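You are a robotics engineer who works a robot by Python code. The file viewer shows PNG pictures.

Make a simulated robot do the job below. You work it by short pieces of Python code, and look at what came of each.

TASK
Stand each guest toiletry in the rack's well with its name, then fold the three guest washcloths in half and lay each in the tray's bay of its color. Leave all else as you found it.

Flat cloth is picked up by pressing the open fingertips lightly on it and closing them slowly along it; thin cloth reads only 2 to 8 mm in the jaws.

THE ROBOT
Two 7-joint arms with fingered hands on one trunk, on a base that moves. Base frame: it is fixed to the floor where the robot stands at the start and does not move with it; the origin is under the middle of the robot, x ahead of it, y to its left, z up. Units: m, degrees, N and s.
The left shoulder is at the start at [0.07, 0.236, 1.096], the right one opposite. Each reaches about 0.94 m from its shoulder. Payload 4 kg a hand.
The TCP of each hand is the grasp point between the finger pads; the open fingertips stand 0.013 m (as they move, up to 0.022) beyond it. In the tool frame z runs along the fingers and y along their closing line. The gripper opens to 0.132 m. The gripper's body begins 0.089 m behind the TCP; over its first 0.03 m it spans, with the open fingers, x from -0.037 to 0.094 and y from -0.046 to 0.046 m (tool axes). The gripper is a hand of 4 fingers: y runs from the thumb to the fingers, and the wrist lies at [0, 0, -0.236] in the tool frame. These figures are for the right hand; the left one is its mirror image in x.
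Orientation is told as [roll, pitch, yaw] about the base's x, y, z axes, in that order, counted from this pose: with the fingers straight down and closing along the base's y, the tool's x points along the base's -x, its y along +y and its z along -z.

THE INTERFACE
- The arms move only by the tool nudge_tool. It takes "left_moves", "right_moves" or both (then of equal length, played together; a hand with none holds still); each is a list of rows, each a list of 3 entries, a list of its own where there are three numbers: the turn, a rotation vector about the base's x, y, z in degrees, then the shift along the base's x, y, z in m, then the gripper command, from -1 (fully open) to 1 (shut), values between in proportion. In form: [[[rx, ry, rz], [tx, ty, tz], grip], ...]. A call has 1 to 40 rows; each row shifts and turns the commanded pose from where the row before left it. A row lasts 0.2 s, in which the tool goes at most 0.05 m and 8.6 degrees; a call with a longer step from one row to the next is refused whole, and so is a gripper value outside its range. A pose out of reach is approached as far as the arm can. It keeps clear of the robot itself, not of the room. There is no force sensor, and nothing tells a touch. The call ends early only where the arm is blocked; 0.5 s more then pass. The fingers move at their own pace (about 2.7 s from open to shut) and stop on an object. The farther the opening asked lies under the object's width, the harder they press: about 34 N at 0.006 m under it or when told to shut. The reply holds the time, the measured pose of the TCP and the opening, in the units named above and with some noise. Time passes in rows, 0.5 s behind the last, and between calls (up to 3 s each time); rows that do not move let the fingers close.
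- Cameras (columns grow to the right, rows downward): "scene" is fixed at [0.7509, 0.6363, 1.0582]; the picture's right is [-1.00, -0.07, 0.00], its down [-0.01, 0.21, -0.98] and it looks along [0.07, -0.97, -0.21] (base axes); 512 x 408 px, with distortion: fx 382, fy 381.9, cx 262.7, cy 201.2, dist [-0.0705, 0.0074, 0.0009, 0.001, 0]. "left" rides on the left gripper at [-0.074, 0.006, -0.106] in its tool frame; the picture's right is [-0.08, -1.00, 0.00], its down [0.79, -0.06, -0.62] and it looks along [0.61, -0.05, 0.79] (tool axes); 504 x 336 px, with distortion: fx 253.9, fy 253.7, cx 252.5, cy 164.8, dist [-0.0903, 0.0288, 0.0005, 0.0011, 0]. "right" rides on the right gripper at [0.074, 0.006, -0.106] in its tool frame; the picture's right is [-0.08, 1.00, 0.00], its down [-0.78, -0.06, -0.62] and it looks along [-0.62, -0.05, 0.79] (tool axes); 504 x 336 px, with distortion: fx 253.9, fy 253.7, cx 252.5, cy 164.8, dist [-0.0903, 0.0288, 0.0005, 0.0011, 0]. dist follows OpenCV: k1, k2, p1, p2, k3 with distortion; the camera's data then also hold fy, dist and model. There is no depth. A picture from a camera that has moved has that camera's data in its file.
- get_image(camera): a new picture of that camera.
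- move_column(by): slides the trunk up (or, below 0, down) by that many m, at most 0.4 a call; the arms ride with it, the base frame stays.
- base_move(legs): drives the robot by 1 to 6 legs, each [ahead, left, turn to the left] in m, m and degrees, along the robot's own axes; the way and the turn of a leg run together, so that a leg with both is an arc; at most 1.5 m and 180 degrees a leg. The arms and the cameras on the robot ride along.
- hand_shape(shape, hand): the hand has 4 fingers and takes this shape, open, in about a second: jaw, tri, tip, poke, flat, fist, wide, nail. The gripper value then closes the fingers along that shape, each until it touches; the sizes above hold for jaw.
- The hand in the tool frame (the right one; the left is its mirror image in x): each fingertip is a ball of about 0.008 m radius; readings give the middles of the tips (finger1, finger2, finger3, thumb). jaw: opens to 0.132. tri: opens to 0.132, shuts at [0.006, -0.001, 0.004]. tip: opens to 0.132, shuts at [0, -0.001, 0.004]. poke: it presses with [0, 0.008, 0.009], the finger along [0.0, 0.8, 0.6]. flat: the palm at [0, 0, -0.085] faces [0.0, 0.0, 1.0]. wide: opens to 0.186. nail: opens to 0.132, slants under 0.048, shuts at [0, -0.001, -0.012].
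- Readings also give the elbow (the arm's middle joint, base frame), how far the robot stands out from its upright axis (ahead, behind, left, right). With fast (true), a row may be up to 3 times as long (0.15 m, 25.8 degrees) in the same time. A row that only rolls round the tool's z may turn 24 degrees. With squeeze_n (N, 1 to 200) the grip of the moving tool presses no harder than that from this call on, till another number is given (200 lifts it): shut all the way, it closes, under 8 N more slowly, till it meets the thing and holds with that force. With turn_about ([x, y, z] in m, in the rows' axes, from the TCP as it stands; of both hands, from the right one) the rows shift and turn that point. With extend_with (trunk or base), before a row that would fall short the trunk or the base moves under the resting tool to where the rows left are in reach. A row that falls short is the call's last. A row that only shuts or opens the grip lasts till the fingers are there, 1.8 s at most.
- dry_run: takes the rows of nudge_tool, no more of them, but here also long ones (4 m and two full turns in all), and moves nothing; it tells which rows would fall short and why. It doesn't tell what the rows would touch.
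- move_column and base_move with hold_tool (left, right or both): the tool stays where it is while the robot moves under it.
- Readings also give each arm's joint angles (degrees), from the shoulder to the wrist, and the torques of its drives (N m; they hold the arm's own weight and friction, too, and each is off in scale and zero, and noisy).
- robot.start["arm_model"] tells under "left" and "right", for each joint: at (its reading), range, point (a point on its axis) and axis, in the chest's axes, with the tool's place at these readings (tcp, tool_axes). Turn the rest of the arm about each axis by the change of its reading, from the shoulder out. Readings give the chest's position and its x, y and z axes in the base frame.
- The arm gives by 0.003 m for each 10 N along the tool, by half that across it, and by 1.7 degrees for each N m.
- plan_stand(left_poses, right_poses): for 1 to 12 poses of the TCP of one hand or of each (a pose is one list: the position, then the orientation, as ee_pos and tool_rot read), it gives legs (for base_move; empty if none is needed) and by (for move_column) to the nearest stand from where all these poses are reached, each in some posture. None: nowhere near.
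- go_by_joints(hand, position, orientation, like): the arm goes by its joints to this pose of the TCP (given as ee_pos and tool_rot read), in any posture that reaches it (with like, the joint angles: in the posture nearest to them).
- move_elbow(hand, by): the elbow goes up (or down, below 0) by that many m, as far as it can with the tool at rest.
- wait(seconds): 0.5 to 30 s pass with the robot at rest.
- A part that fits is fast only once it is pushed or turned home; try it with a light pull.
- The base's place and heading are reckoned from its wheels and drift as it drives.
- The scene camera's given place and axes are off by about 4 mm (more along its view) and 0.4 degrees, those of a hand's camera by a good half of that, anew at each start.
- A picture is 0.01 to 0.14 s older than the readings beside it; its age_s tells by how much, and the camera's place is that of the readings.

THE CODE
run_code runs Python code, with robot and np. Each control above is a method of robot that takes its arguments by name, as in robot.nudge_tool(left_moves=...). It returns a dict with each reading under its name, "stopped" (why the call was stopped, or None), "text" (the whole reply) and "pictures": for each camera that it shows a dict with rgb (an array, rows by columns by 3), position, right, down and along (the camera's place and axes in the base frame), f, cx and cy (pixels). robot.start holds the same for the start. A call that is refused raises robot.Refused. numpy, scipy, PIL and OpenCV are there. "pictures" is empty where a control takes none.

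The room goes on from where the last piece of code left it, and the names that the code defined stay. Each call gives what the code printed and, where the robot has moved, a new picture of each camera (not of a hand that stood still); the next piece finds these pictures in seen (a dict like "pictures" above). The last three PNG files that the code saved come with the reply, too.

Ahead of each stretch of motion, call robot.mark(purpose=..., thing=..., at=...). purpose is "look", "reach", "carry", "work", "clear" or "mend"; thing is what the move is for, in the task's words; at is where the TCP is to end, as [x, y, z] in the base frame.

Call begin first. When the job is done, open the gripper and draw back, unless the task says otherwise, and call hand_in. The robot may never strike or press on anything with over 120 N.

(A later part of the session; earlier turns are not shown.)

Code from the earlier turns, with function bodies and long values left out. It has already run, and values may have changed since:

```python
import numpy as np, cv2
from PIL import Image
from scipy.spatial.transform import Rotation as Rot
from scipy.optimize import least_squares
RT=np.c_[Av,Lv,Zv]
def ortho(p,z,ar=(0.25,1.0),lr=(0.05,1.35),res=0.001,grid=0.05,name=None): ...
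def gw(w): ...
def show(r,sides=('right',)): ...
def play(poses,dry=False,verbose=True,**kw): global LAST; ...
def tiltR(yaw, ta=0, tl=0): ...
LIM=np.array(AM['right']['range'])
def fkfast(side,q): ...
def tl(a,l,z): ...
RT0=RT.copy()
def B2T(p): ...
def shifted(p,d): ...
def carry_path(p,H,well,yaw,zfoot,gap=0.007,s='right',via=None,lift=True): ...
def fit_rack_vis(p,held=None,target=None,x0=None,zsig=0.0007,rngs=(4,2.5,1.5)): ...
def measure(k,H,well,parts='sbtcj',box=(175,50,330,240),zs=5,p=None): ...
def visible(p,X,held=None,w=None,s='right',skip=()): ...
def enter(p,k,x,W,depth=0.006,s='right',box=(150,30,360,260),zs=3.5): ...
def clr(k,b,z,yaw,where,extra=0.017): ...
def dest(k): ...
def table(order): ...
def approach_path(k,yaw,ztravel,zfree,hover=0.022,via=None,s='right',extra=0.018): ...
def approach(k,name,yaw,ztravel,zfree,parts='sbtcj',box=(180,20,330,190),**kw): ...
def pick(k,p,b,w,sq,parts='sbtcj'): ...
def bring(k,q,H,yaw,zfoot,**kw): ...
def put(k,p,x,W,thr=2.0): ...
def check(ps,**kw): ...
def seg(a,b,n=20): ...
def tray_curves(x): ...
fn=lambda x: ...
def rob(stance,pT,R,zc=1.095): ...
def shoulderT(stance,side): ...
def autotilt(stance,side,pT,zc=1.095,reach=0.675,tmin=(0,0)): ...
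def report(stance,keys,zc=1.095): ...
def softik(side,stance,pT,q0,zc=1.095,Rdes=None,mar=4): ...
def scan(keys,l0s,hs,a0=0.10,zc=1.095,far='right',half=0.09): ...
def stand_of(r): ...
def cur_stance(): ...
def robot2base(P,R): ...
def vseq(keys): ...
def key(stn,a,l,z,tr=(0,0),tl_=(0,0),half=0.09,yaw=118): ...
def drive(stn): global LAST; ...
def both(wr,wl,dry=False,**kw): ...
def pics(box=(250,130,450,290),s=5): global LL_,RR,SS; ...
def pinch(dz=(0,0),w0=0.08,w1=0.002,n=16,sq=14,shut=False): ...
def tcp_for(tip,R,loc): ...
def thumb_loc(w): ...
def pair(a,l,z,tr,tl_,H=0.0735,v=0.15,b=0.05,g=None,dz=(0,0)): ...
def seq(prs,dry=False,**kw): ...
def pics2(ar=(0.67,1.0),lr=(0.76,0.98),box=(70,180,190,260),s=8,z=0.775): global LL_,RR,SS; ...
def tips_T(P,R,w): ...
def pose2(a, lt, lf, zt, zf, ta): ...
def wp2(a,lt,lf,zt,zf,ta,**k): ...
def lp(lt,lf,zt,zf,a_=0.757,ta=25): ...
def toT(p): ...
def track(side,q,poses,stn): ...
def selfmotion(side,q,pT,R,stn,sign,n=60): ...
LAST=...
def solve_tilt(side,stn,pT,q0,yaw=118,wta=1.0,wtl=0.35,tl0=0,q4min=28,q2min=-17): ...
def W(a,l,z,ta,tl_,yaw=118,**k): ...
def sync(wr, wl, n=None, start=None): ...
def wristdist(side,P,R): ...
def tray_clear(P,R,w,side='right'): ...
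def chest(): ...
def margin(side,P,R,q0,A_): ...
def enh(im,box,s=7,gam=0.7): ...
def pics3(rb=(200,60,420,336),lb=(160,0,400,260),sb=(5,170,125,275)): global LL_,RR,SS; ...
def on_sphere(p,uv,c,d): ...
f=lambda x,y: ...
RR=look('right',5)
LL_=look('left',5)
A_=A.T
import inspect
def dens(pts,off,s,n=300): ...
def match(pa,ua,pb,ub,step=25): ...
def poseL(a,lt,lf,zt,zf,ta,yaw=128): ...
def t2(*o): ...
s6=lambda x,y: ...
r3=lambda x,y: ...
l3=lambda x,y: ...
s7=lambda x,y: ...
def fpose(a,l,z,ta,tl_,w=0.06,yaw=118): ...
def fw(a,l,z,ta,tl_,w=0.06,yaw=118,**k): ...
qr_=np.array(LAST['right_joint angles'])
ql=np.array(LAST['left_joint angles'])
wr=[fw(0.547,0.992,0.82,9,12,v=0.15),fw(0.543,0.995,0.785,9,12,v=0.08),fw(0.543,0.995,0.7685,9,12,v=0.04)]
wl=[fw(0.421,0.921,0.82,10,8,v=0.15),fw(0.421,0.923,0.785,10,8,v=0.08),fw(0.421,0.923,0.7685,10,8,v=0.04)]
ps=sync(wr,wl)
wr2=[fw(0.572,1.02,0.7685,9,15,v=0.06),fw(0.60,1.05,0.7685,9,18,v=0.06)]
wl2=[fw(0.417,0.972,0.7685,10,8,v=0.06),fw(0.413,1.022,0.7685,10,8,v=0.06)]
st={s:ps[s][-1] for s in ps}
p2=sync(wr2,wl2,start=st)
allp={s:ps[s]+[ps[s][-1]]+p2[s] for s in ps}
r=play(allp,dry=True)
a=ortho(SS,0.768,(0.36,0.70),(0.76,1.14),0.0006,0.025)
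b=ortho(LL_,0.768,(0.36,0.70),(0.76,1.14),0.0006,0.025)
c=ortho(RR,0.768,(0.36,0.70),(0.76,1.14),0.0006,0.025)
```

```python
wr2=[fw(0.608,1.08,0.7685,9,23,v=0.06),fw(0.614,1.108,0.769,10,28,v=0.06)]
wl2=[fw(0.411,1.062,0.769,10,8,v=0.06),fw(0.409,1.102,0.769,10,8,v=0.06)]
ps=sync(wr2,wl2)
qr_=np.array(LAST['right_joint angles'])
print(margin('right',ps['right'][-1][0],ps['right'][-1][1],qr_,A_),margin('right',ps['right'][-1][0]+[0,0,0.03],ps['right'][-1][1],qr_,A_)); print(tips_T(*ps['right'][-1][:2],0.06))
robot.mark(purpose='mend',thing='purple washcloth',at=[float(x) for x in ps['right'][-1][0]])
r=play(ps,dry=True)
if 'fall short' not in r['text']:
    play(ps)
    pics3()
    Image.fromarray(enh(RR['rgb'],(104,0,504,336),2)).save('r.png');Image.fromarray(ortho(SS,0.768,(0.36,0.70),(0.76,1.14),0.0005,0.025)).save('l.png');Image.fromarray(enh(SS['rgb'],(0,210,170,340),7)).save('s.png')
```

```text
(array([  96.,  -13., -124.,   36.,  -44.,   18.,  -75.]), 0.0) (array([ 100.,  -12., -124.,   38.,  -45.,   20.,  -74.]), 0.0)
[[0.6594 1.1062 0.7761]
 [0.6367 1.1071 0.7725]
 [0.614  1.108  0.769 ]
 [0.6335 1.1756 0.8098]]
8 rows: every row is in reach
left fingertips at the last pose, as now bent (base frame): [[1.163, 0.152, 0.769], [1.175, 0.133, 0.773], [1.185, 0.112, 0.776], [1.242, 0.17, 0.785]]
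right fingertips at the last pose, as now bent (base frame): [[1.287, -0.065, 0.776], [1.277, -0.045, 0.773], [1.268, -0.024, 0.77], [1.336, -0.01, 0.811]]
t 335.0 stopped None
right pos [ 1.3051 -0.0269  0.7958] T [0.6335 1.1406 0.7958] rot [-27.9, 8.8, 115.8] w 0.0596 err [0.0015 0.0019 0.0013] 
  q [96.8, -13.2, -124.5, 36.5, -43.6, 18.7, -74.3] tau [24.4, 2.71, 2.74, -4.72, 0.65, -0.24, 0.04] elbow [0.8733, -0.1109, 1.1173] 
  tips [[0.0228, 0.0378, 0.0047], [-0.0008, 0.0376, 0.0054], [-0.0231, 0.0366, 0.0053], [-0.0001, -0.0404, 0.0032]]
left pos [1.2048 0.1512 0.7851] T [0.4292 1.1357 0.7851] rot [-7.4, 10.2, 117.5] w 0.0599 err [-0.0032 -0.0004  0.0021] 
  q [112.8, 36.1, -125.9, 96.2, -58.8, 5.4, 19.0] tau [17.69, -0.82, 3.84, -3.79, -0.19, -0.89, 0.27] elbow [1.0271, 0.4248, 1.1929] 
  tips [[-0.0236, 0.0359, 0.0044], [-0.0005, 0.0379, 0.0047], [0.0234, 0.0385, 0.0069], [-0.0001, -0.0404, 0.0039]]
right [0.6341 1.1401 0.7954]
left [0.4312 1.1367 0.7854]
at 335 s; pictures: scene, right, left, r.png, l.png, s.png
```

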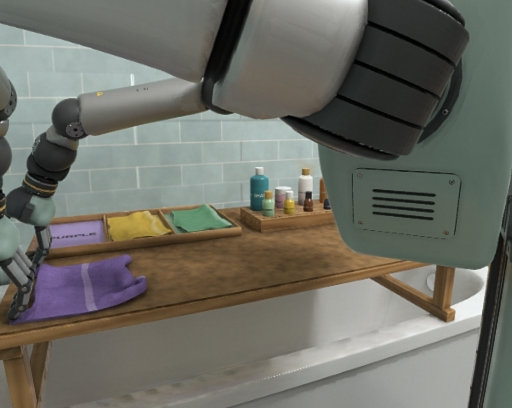

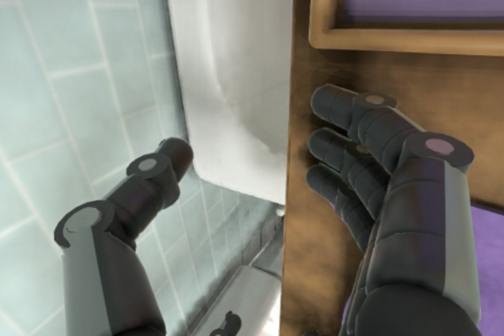

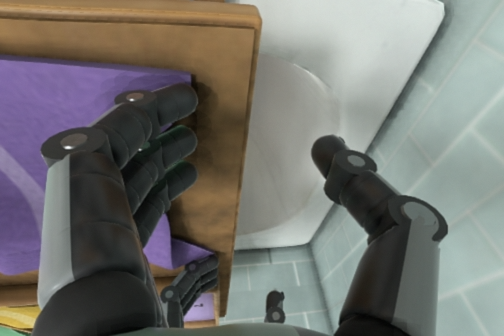

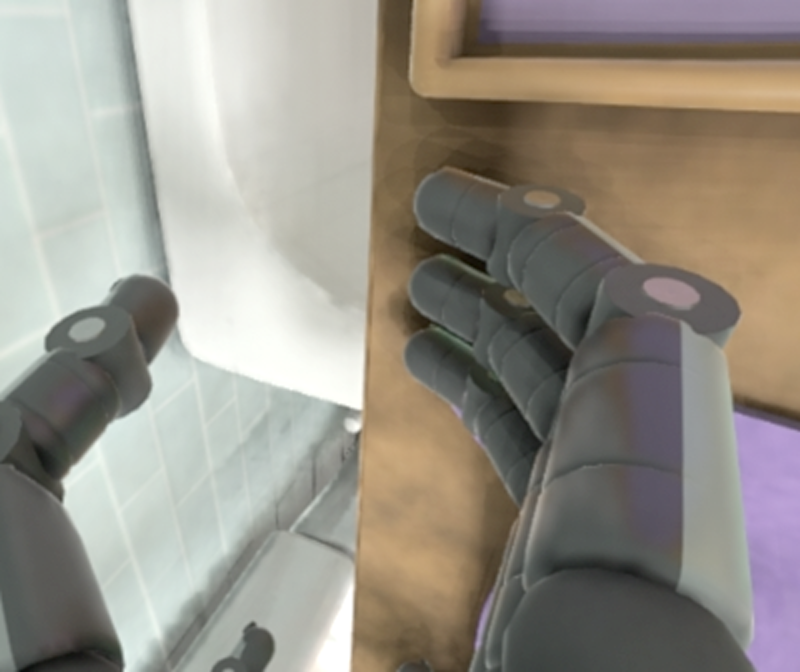

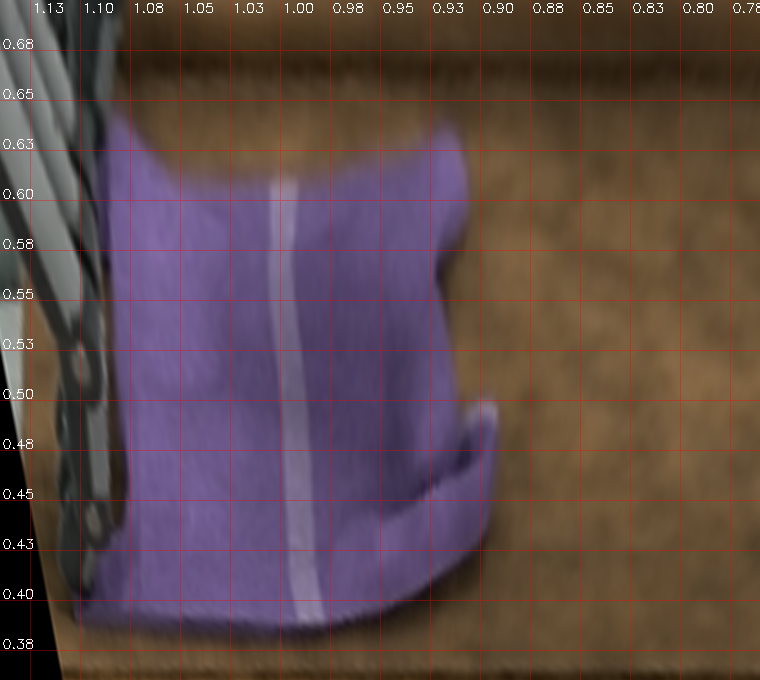

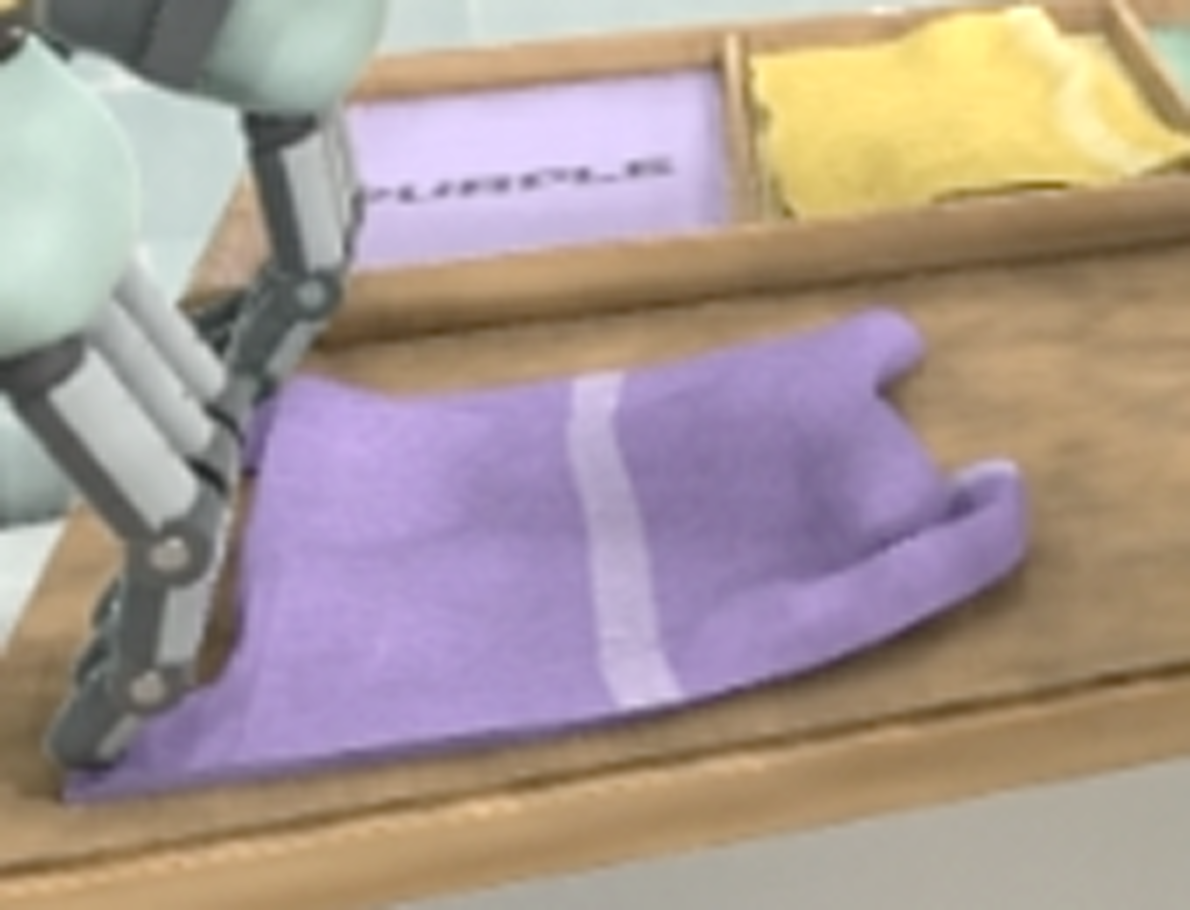

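```python
robot.mark(purpose='reach',thing='purple washcloth',at=[float(x) for x in tl(0.57,0.99,0.875)])
wr=[fw(0.613,1.106,0.805,10,27,v=0.12),W(0.61,1.07,0.86,5,16,117,v=0.18,g=gw(0.072)),W(0.572,0.99,0.875,0,3,117,v=0.18)]
wl=[fw(0.409,1.10,0.805,10,8,v=0.12),W(0.428,1.07,0.86,5,4,117,v=0.18,g=gw(0.072)),W(0.428,0.985,0.875,0,0,117,v=0.18)]
ps=sync(wr,wl)
qr_=np.array(LAST['right_joint angles'])
print([margin('right',p[0],p[1],qr_,A_) for p in ps['right'][::2]])
r=play(ps,dry=True)
if 'fall short' not in r['text']:
    play(ps)
    pics3()
    Image.fromarray(enh(RR['rgb'],(54,0,454,336),3)).save('r.png');Image.fromarray(enh(LL_['rgb'],(50,0,450,336),3)).save('l.png');Image.fromarray(enh(SS['rgb'],(0,210,170,340),7)).save('s.png')
```

```text
[(array([  98.,  -13., -124.,   36.,  -44.,   19.,  -75.]), 0.0), (array([ 104.,  -11., -125.,   43.,  -49.,   25.,  -72.]), 0.0), (array([ 112.,   -8., -127.,   53.,  -56.,   34.,  -68.]), 0.0), (array([ 117.,   -7., -128.,   61.,  -60.,   41.,  -67.]), 0.0)]
8 rows: every row is in reach
left fingertips at the last pose, as now bent (base frame): [[1.027, 0.085, 0.87], [1.036, 0.064, 0.87], [1.046, 0.043, 0.869], [1.106, 0.099, 0.871]]
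right fingertips at the last pose, as now bent (base frame): [[1.121, -0.08, 0.868], [1.11, -0.06, 0.868], [1.1, -0.039, 0.868], [1.179, -0.024, 0.875]]
t 337.1 stopped None
right pos [ 1.1422 -0.043   0.875 ] T [0.5712 0.9892 0.875 ] rot [-3.1, -0.1, 117.2] w 0.0711 err [-0.001   0.0003  0.    ] 
  q [114.6, -6.1, -121.8, 59.6, -68.5, 37.3, -71.9] tau [22.3, 4.07, 3.68, -5.22, 0.12, 0.06, -0.02] elbow [0.8395, -0.1413, 1.2203] 
  tips [[0.0233, 0.0439, 0.0045], [0.0001, 0.0432, 0.0056], [-0.0229, 0.0438, 0.0055], [0.0005, -0.0451, 0.003]]
left pos [1.0682 0.0807 0.8742] T [0.4273 0.9819 0.8742] rot [0.1, 0.2, 117.1] w 0.0717 err [-0.003  -0.0008 -0.0008] 
  q [121.7, 24.8, -116.5, 104.6, -70.8, 24.3, 36.1] tau [17.75, 0.8, 5.86, -5.33, 0.01, -0.16, 0.24] elbow [1.0093, 0.3598, 1.2544] 
  tips [[-0.0231, 0.0429, 0.0056], [-0.0004, 0.0443, 0.0048], [0.0235, 0.0447, 0.0055], [0.0007, -0.0457, 0.0046]]
right [0.5715 0.9883 0.8753]
left [0.4277 0.9828 0.874 ]
at 337 s; pictures: scene, right, left, r.png, l.png, s.png
```

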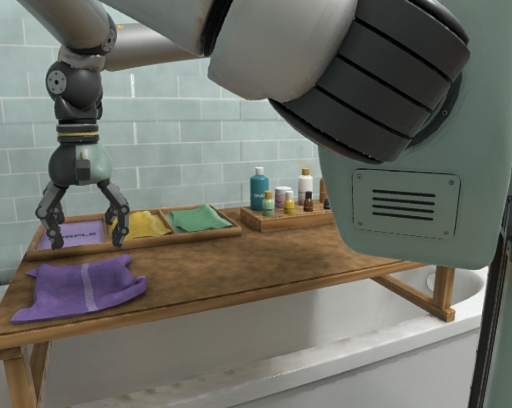

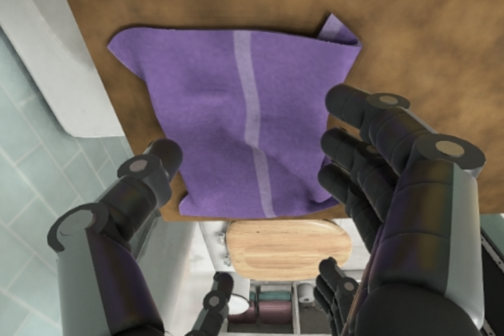

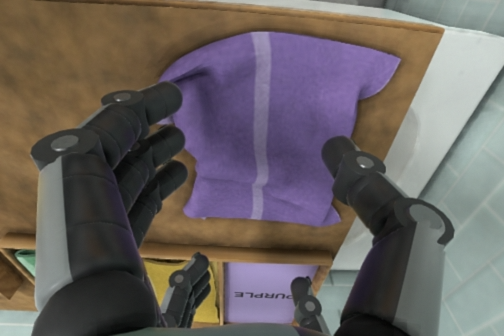

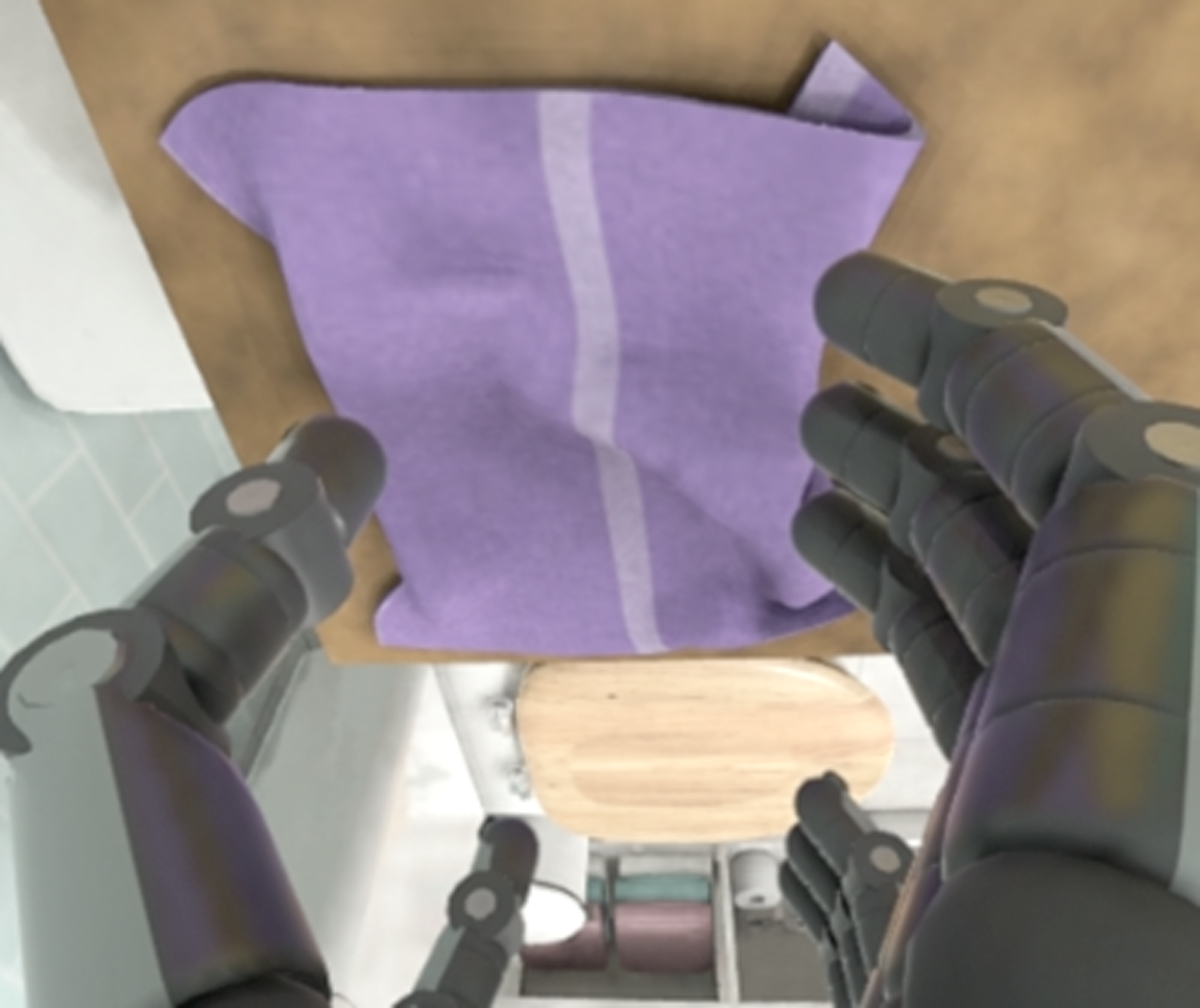

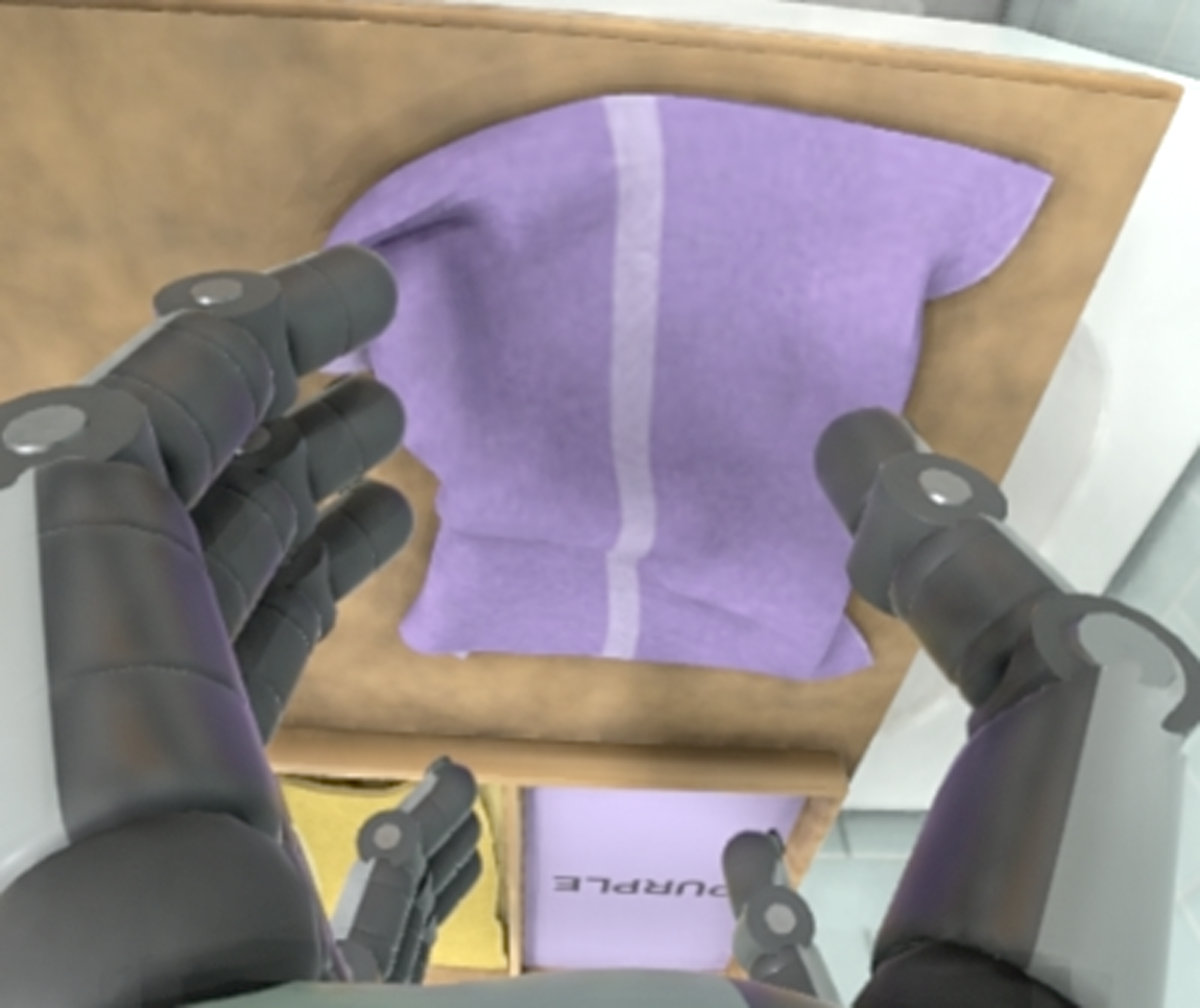

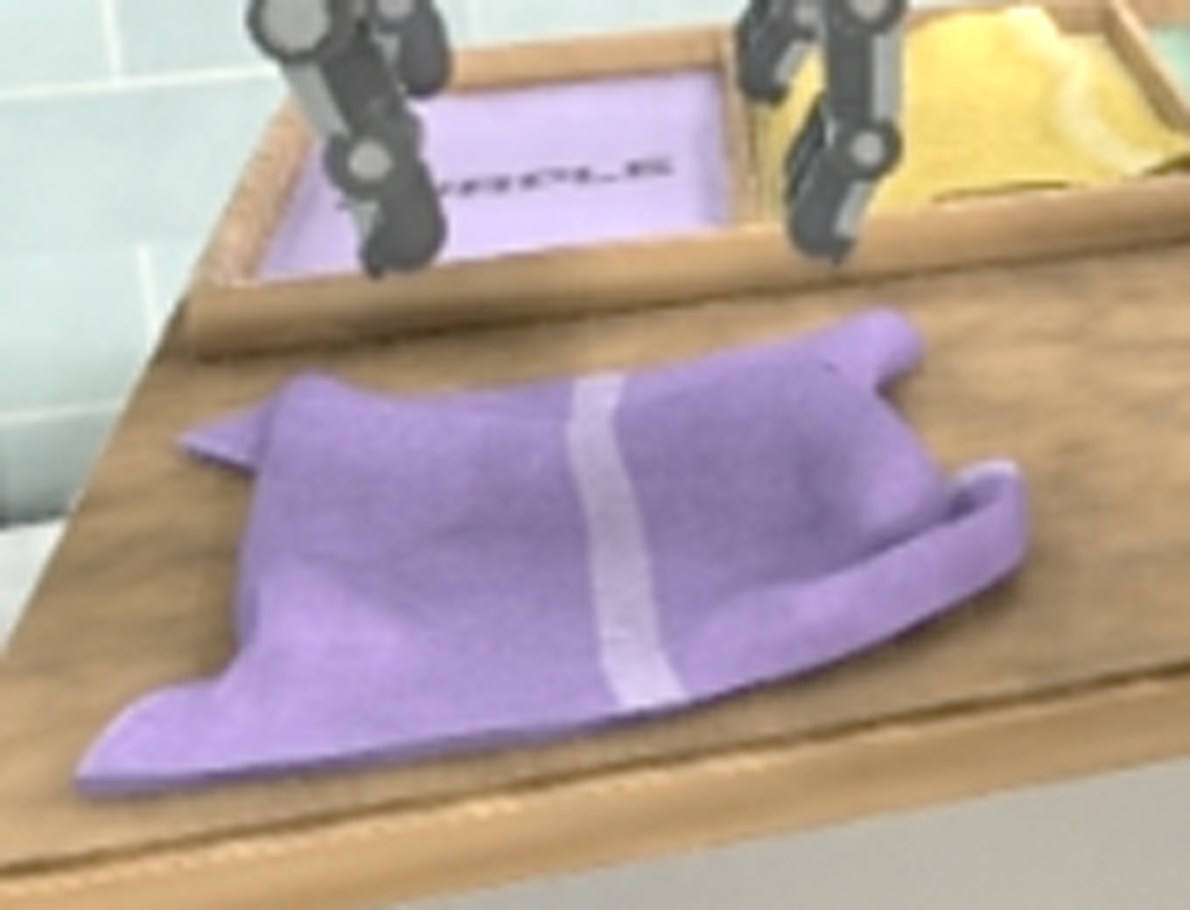

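```python
R28,L28,S28=RR,LL_,SS
r3=lambda x,y:np.array([x,y])/3+[54,0]-0.33
l3=lambda x,y:np.array([x,y])/3+[50,0]-0.33
s7=lambda x,y:np.array([x,y])/7+[0,210]-0.43
print('far end R edge',t2((RR,r3(591,92)),(LL_,l3(604,656))),'L edge',t2((RR,r3(538,90)),(LL_,l3(635,658))))
print('near end R edge',t2((RR,r3(668,651)),(LL_,l3(603,97))),'L edge',t2((RR,r3(637,653)),(LL_,l3(656,95))))
print('far L corner',t2((RR,r3(160,142)),(LL_,l3(873,664))))
print('near L corner',t2((RR,r3(378,640)),(LL_,l3(1053,178))))
print('far R corner',t2((RR,r3(833,40)),(LL_,l3(462,659))))
print('far R lobe',t2((RR,r3(926,138)),(LL_,l3(400,630))))
a=ortho(RR,0.768,(0.36,0.66),(0.86,1.14),0.0004,0.025); b=ortho(LL_,0.768,(0.36,0.66),(0.86,1.14),0.0004,0.025)
Image.fromarray(np.hstack([a,b])).save('o.png')
def con(im):
    g=im.astype(float); m=np.percentile(g.mean(2),[25,99]); return np.clip((g-m[0])/(m[1]-m[0])*220+20,0,255).astype(np.uint8)
Image.fromarray(con(enh(RR['rgb'],(140,10,350,230),5,1.0))).save('r.png');Image.fromarray(con(enh(LL_['rgb'],(150,20,380,240),5,1.0))).save('l.png')
```

```text
far end R edge (array([0.609, 0.991, 0.766]), [array([-0.3,  0. ]), array([-0.5, -0.1])]) L edge (array([0.611, 1.004, 0.765]), [array([-0.3,  0. ]), array([-0.5, -0.1])])
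near end R edge (array([0.391, 0.978, 0.766]), [array([-0.3,  0. ]), array([-0.2, -0. ])]) L edge (array([0.39 , 0.992, 0.765]), [array([-0.5,  0. ]), array([-0.3, -0. ])])
far L corner (array([0.609, 1.11 , 0.766]), [array([ 0.1, -0.1]), array([0.2, 0.1])])
near L corner (array([0.402, 1.104, 0.766]), [array([-0.4,  0.2]), array([-0.3, -0.1])])
far R corner (array([0.617, 0.93 , 0.765]), [array([0.1, 0. ]), array([ 0.2, -0. ])])
far R lobe (array([0.594, 0.906, 0.771]), [array([-0.2, -0. ]), array([-0.4,  0.1])])
at 337 s; pictures: o.png, r.png, l.png
```

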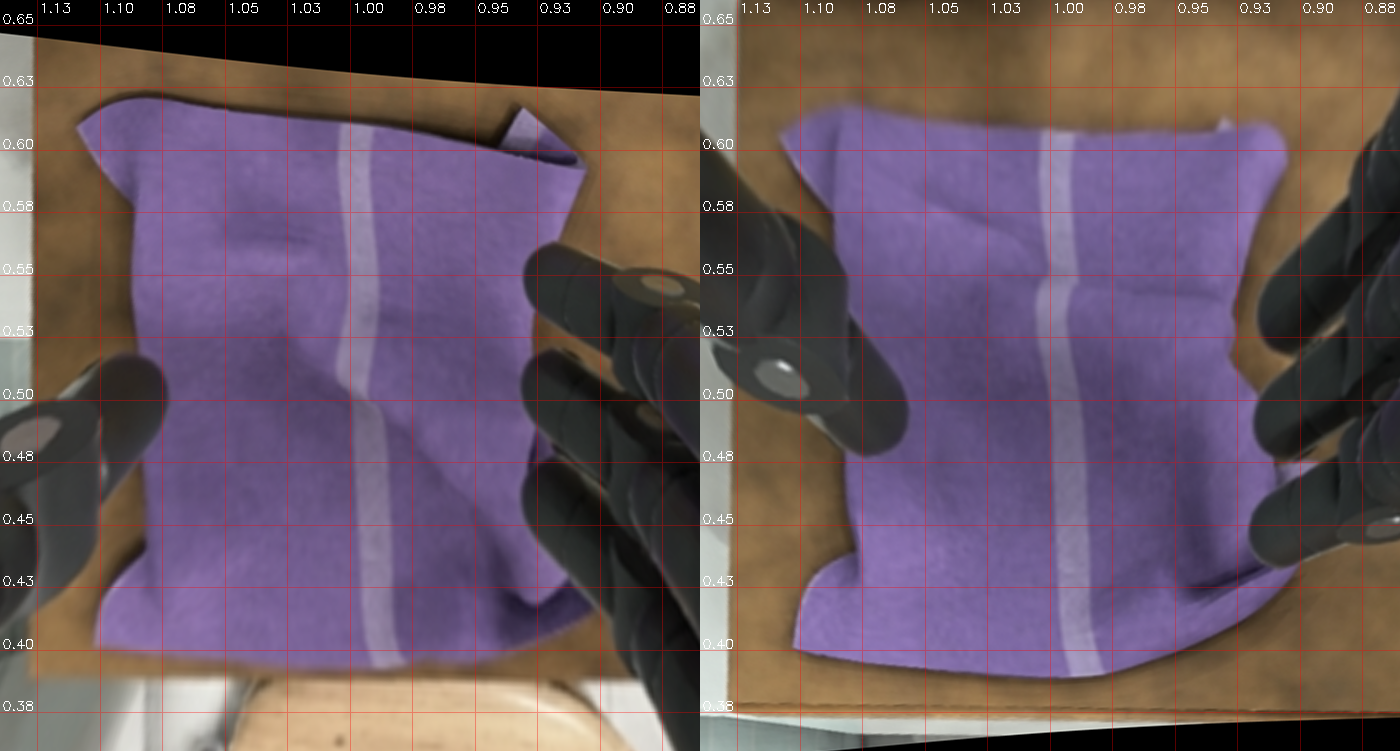

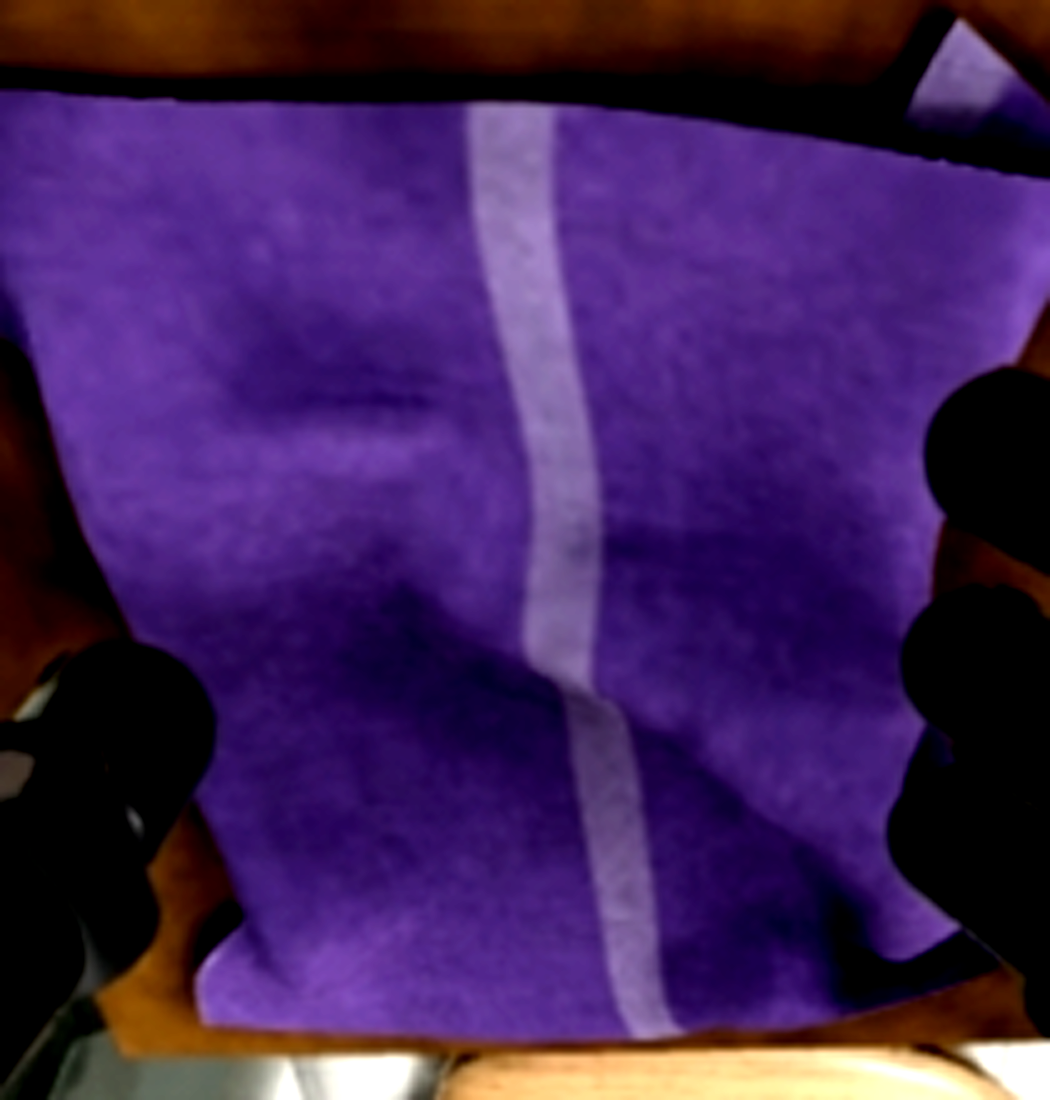

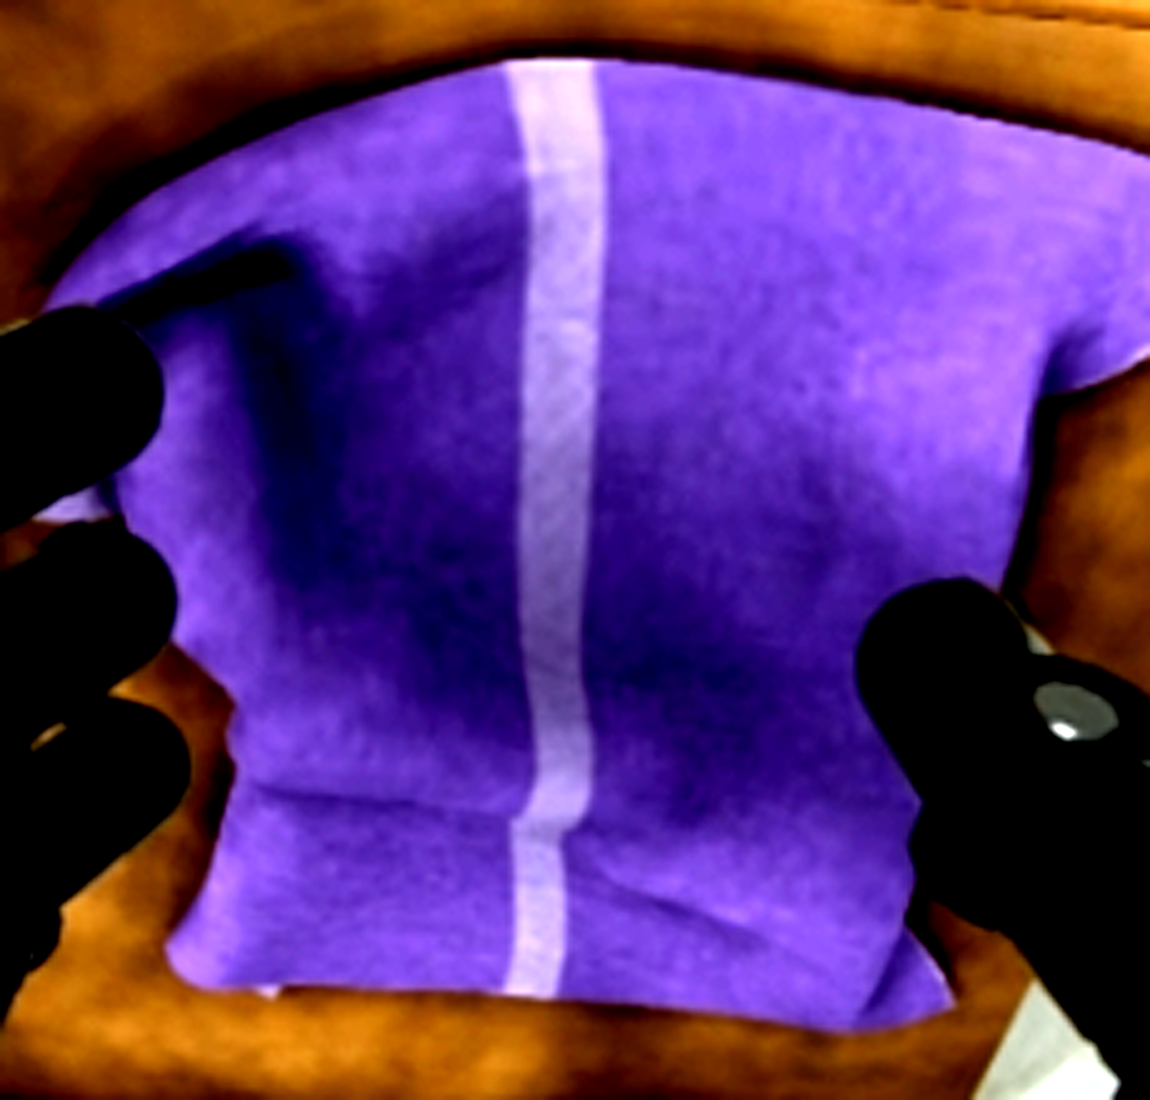

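```python
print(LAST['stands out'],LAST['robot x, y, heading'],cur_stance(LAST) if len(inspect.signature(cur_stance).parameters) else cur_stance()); print(LIM)
print(robot.start['stands out'] if 'stands out' in robot.start else None)
```

```text
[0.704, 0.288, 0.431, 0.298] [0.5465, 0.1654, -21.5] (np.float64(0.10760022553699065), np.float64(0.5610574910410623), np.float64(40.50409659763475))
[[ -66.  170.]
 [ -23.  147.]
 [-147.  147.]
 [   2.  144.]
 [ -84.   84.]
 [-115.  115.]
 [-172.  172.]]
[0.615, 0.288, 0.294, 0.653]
at 337 s; pictures: none, as the robot has not moved
```

```python
qr_=np.array(LAST['right_joint angles']); ql=np.array(LAST['left_joint angles'])
for stn in ((0.108,0.561,40.5),(0.11,0.575,44),(0.11,0.575,48),(0.11,0.575,52)):
    print(stn)
    for pr,pl in (((0.895,1.07,0.90),(0.735,1.085,0.90)),((0.90,1.03,0.835),(0.735,1.035,0.83)),((0.90,0.995,0.80),(0.735,0.995,0.80))):
        print('   R',solve_tilt('right',stn,pr,qr_),'\n   L',solve_tilt('left',stn,pl,ql))
for l_,t_ in ((0.992,-7),(1.017,-7),(1.017,-1),(1.03,-1)):
    print(l_,t_,margin('right',tl(0.575,l_,0.777),tiltR(117,0,t_),qr_,A_),margin('right',tl(0.575,l_,0.82),tiltR(117,0,t_),qr_,A_))
```

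```text
(0.108, 0.561, 40.5)
   R (array([22., 57.]), 0.0, array([  92.,   13., -114.,   28.,  -17.,   26.,  -95.])) 
   L (array([27., 23.]), 0.0, array([ 104.,  -13., -122.,   32.,  -59.,   12.,   12.]))
   R (array([18., 49.]), 0.0, array([  89.,   14., -115.,   28.,  -22.,   26.,  -99.])) 
   L (array([23., 18.]), 0.0, array([  99.,  -16., -123.,   31.,  -58.,   13.,   16.]))
   R (array([13., 42.]), 0.0, array([  89.,   14., -120.,   28.,  -26.,   30.,  -98.])) 
   L (array([22., 13.]), 0.0, array([  95.,  -17., -119.,   30.,  -59.,   12.,   16.]))
(0.11, 0.575, 44)
   R (array([14., 48.]), 0.0, array([  96.,   15., -118.,   28.,  -27.,   32.,  -95.])) 
   L (array([29., 27.]), 0.0, array([ 102.,  -17., -117.,   31.,  -60.,    4.,   10.]))
   R (array([12., 40.]), 0.0, array([  93.,   16., -120.,   28.,  -32.,   31.,  -99.])) 
   L (array([27., 20.]), 0.0, array([  98.,  -17., -116.,   35.,  -57.,    3.,   15.]))
   R (array([ 8., 34.]), 0.0, array([  93.,   17., -129.,   28.,  -29.,   38.,  -94.])) 
   L (array([26., 13.]), 0.0, array([  94.,  -17., -110.,   35.,  -58.,    2.,   13.]))
(0.11, 0.575, 48)
   R (array([ 9., 42.]), 0.0, array([  99.,   18., -132.,   28.,  -23.,   40.,  -84.])) 
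   L (array([34., 26.]), 0.0, array([  99.,  -17., -105.,   31.,  -57.,   -5.,    3.]))
   R (array([ 6., 36.]), 0.0, array([  96.,   19., -136.,   28.,  -23.,   43.,  -84.])) 
   L (array([32., 14.]), 0.0, array([  93.,  -17., -103.,   32.,  -55.,   -1.,    4.]))
   R (array([ 7., 31.]), 0.0, array([  93.,   21., -125.,   29.,  -39.,   36., -101.])) 
   L (array([31.,  9.]), 0.0, array([ 90., -17., -99.,  34., -55.,  -4.,   5.]))
(0.11, 0.575, 52)
   R (array([ 7., 37.]), 0.0, array([ 102.,   21., -136.,   29.,  -26.,   44.,  -84.])) 
   L (array([39., 30.]), 0.0, array([ 93., -17., -89.,  34., -53., -22.,  -9.]))
   R (array([ 7., 32.]), 0.0, array([  97.,   23., -127.,   28.,  -38.,   39.,  -97.])) 
   L (array([37., 18.]), 0.0, array([ 88., -17., -90.,  35., -51., -16.,  -5.]))
   R (array([ 4., 28.]), 0.0, array([  94.,   25., -125.,   28.,  -43.,   38., -103.])) 
   L (array([37., 10.]), 0.0, array([ 84., -17., -89.,  37., -51., -14.,  -4.]))
0.992 -7 (array([ 102.,  -23., -147.,   37.,  -63.,   56.,  -75.]), 0.8) (array([ 107.,  -23., -147.,   38.,  -65.,   60.,  -76.]), 0.8)
1.017 -7 (array([ 102.,  -23., -147.,   37.,  -59.,   55.,  -71.]), 16.7) (array([ 107.,  -23., -147.,   39.,  -60.,   59.,  -71.]), 16.3)
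1.017 -1 (array([  99.,  -22., -137.,   31.,  -67.,   47.,  -80.]), 0.0) (array([ 104.,  -21., -138.,   34.,  -69.,   51.,  -80.]), 0.0)
1.03 -1 (array([ 102.,  -23., -147.,   35.,  -54.,   55.,  -68.]), 1.7) (array([ 106.,  -23., -147.,   37.,  -56.,   58.,  -68.]), 1.0)
at 337 s; pictures: none, as the robot has not moved
```

```python
def margin2(side,stn,pT,R,q0):
    P,Rr=rob(stn,pT,RT0@RT.T@R)
    def f(q):
        p,r_,_,_=fkfast(side,q); return np.r_[(p-P)*1000,Rot.from_matrix(r_@Rr.T).as_rotvec()*300,(q[2]+125)*0.002,(q[4]+50)*0.001]
    s=least_squares(f,q0,bounds=(LIM[:,0],LIM[:,1]),x_scale=20,max_nfev=100); return s.x.round(0),round(float(np.linalg.norm(s.fun[:6])),1)
for stn in ((0.108,0.561,40.5),(0.11,0.573,44),(0.11,0.573,45.5)):
    print(stn)
    for p_,ta,t_ in (((0.555,0.992,0.78),0,-8),((0.575,1.02,0.78),0,-8),((0.575,1.02,0.78),4,-8),((0.575,1.02,0.773),0,-1),((0.575,1.02,0.86),0,3)):
        print('  ',p_,ta,t_,margin2('right',stn,p_,tiltR(117,ta,t_),qr_))
```

```text
(0.108, 0.561, 40.5)
   (0.555, 0.992, 0.78) 0 -8 (array([ 104.,  -23., -146.,   41.,  -62.,   56.,  -71.]), 0.0)
   (0.575, 1.02, 0.78) 0 -8 (array([ 102.,  -23., -147.,   37.,  -61.,   56.,  -72.]), 20.6)
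   (0.575, 1.02, 0.78) 4 -8 (array([ 104.,  -23., -147.,   41.,  -58.,   52.,  -68.]), 20.0)
   (0.575, 1.02, 0.773) 0 -1 (array([  98.,  -22., -138.,   31.,  -67.,   48.,  -80.]), 0.0)
   (0.575, 1.02, 0.86) 0 3 (array([ 111.,  -13., -130.,   47.,  -66.,   44.,  -75.]), 0.0)
(0.11, 0.573, 44)
   (0.555, 0.992, 0.78) 0 -8 (array([ 104.,  -12., -131.,   50.,  -72.,   41.,  -75.]), 0.0)
   (0.575, 1.02, 0.78) 0 -8 (array([ 100.,  -21., -147.,   32.,  -69.,   56.,  -80.]), 2.7)
   (0.575, 1.02, 0.78) 4 -8 (array([ 100.,  -22., -146.,   34.,  -70.,   52.,  -78.]), 0.0)
   (0.575, 1.02, 0.773) 0 -1 (array([ 103.,   -9., -129.,   50.,  -65.,   36.,  -73.]), 0.0)
   (0.575, 1.02, 0.86) 0 3 (array([ 114.,   -4., -127.,   60.,  -64.,   38.,  -69.]), 0.0)
(0.11, 0.573, 45.5)
   (0.555, 0.992, 0.78) 0 -8 (array([ 105.,   -9., -131.,   54.,  -71.,   39.,  -72.]), 0.0)
   (0.575, 1.02, 0.78) 0 -8 (array([ 101.,  -19., -146.,   35.,  -69.,   55.,  -79.]), 0.0)
   (0.575, 1.02, 0.78) 4 -8 (array([  99.,  -19., -139.,   33.,  -76.,   46.,  -83.]), 0.0)
   (0.575, 1.02, 0.773) 0 -1 (array([ 104.,   -6., -129.,   53.,  -65.,   35.,  -71.]), 0.0)
   (0.575, 1.02, 0.86) 0 3 (array([ 114.,   -1., -126.,   63.,  -64.,   37.,  -68.]), 0.0)
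at 337 s; pictures: none, as the robot has not moved
```

```python
robot.mark(purpose='reach',thing='purple washcloth',at=[float(x) for x in tl(0.548,1.03,0.875)])
r=drive((0.109,0.572,44.2))
show(r,('right','left'))
C,A_=chest()
pics2(ar=(0.36,0.70),lr=(0.86,1.14),box=(0,210,170,340),s=5,z=0.768)
```

```text
[0.008406255102203651, 0.007143720740650443, 3.6959034023652535] stopped None t 338.4 now [ 0.111  0.572 44.004]
t 338.4 stopped None
right pos [1.1651 0.0019 0.8732] T [0.5423 1.0305 0.8732] rot [-2.9, -0.3, 120.9] w 0.0711 err [-0.0014  0.0064 -0.0018] 
  q [114.5, -6.2, -121.9, 59.4, -68.5, 37.5, -72.0] tau [23.16, 4.93, 4.12, -4.84, 0.08, -0.1, 0.12] elbow [0.8714, -0.1154, 1.2201] 
  tips [[0.0233, 0.0439, 0.0045], [0.0001, 0.0432, 0.0056], [-0.0229, 0.0438, 0.0055], [0.0005, -0.0451, 0.003]]
left pos [1.0841 0.1214 0.8744] T [0.3988 1.0151 0.8744] rot [0.2, 0.1, 120.9] w 0.0717 err [-0.0029  0.0057 -0.0006] 
  q [121.7, 24.8, -116.5, 104.4, -70.8, 24.4, 35.9] tau [18.89, 0.72, 6.0, -3.83, -0.07, -0.15, 0.28] elbow [1.0032, 0.397, 1.2545] 
  tips [[-0.0231, 0.0429, 0.0056], [-0.0004, 0.0443, 0.0048], [0.0235, 0.0447, 0.0055], [0.0007, -0.0457, 0.0046]]
right [0.5417 1.0302 0.874 ]
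left [0.4012 1.0154 0.874 ]
at 338 s; pictures: scene, right, left, o.png, s.png, h.png
```

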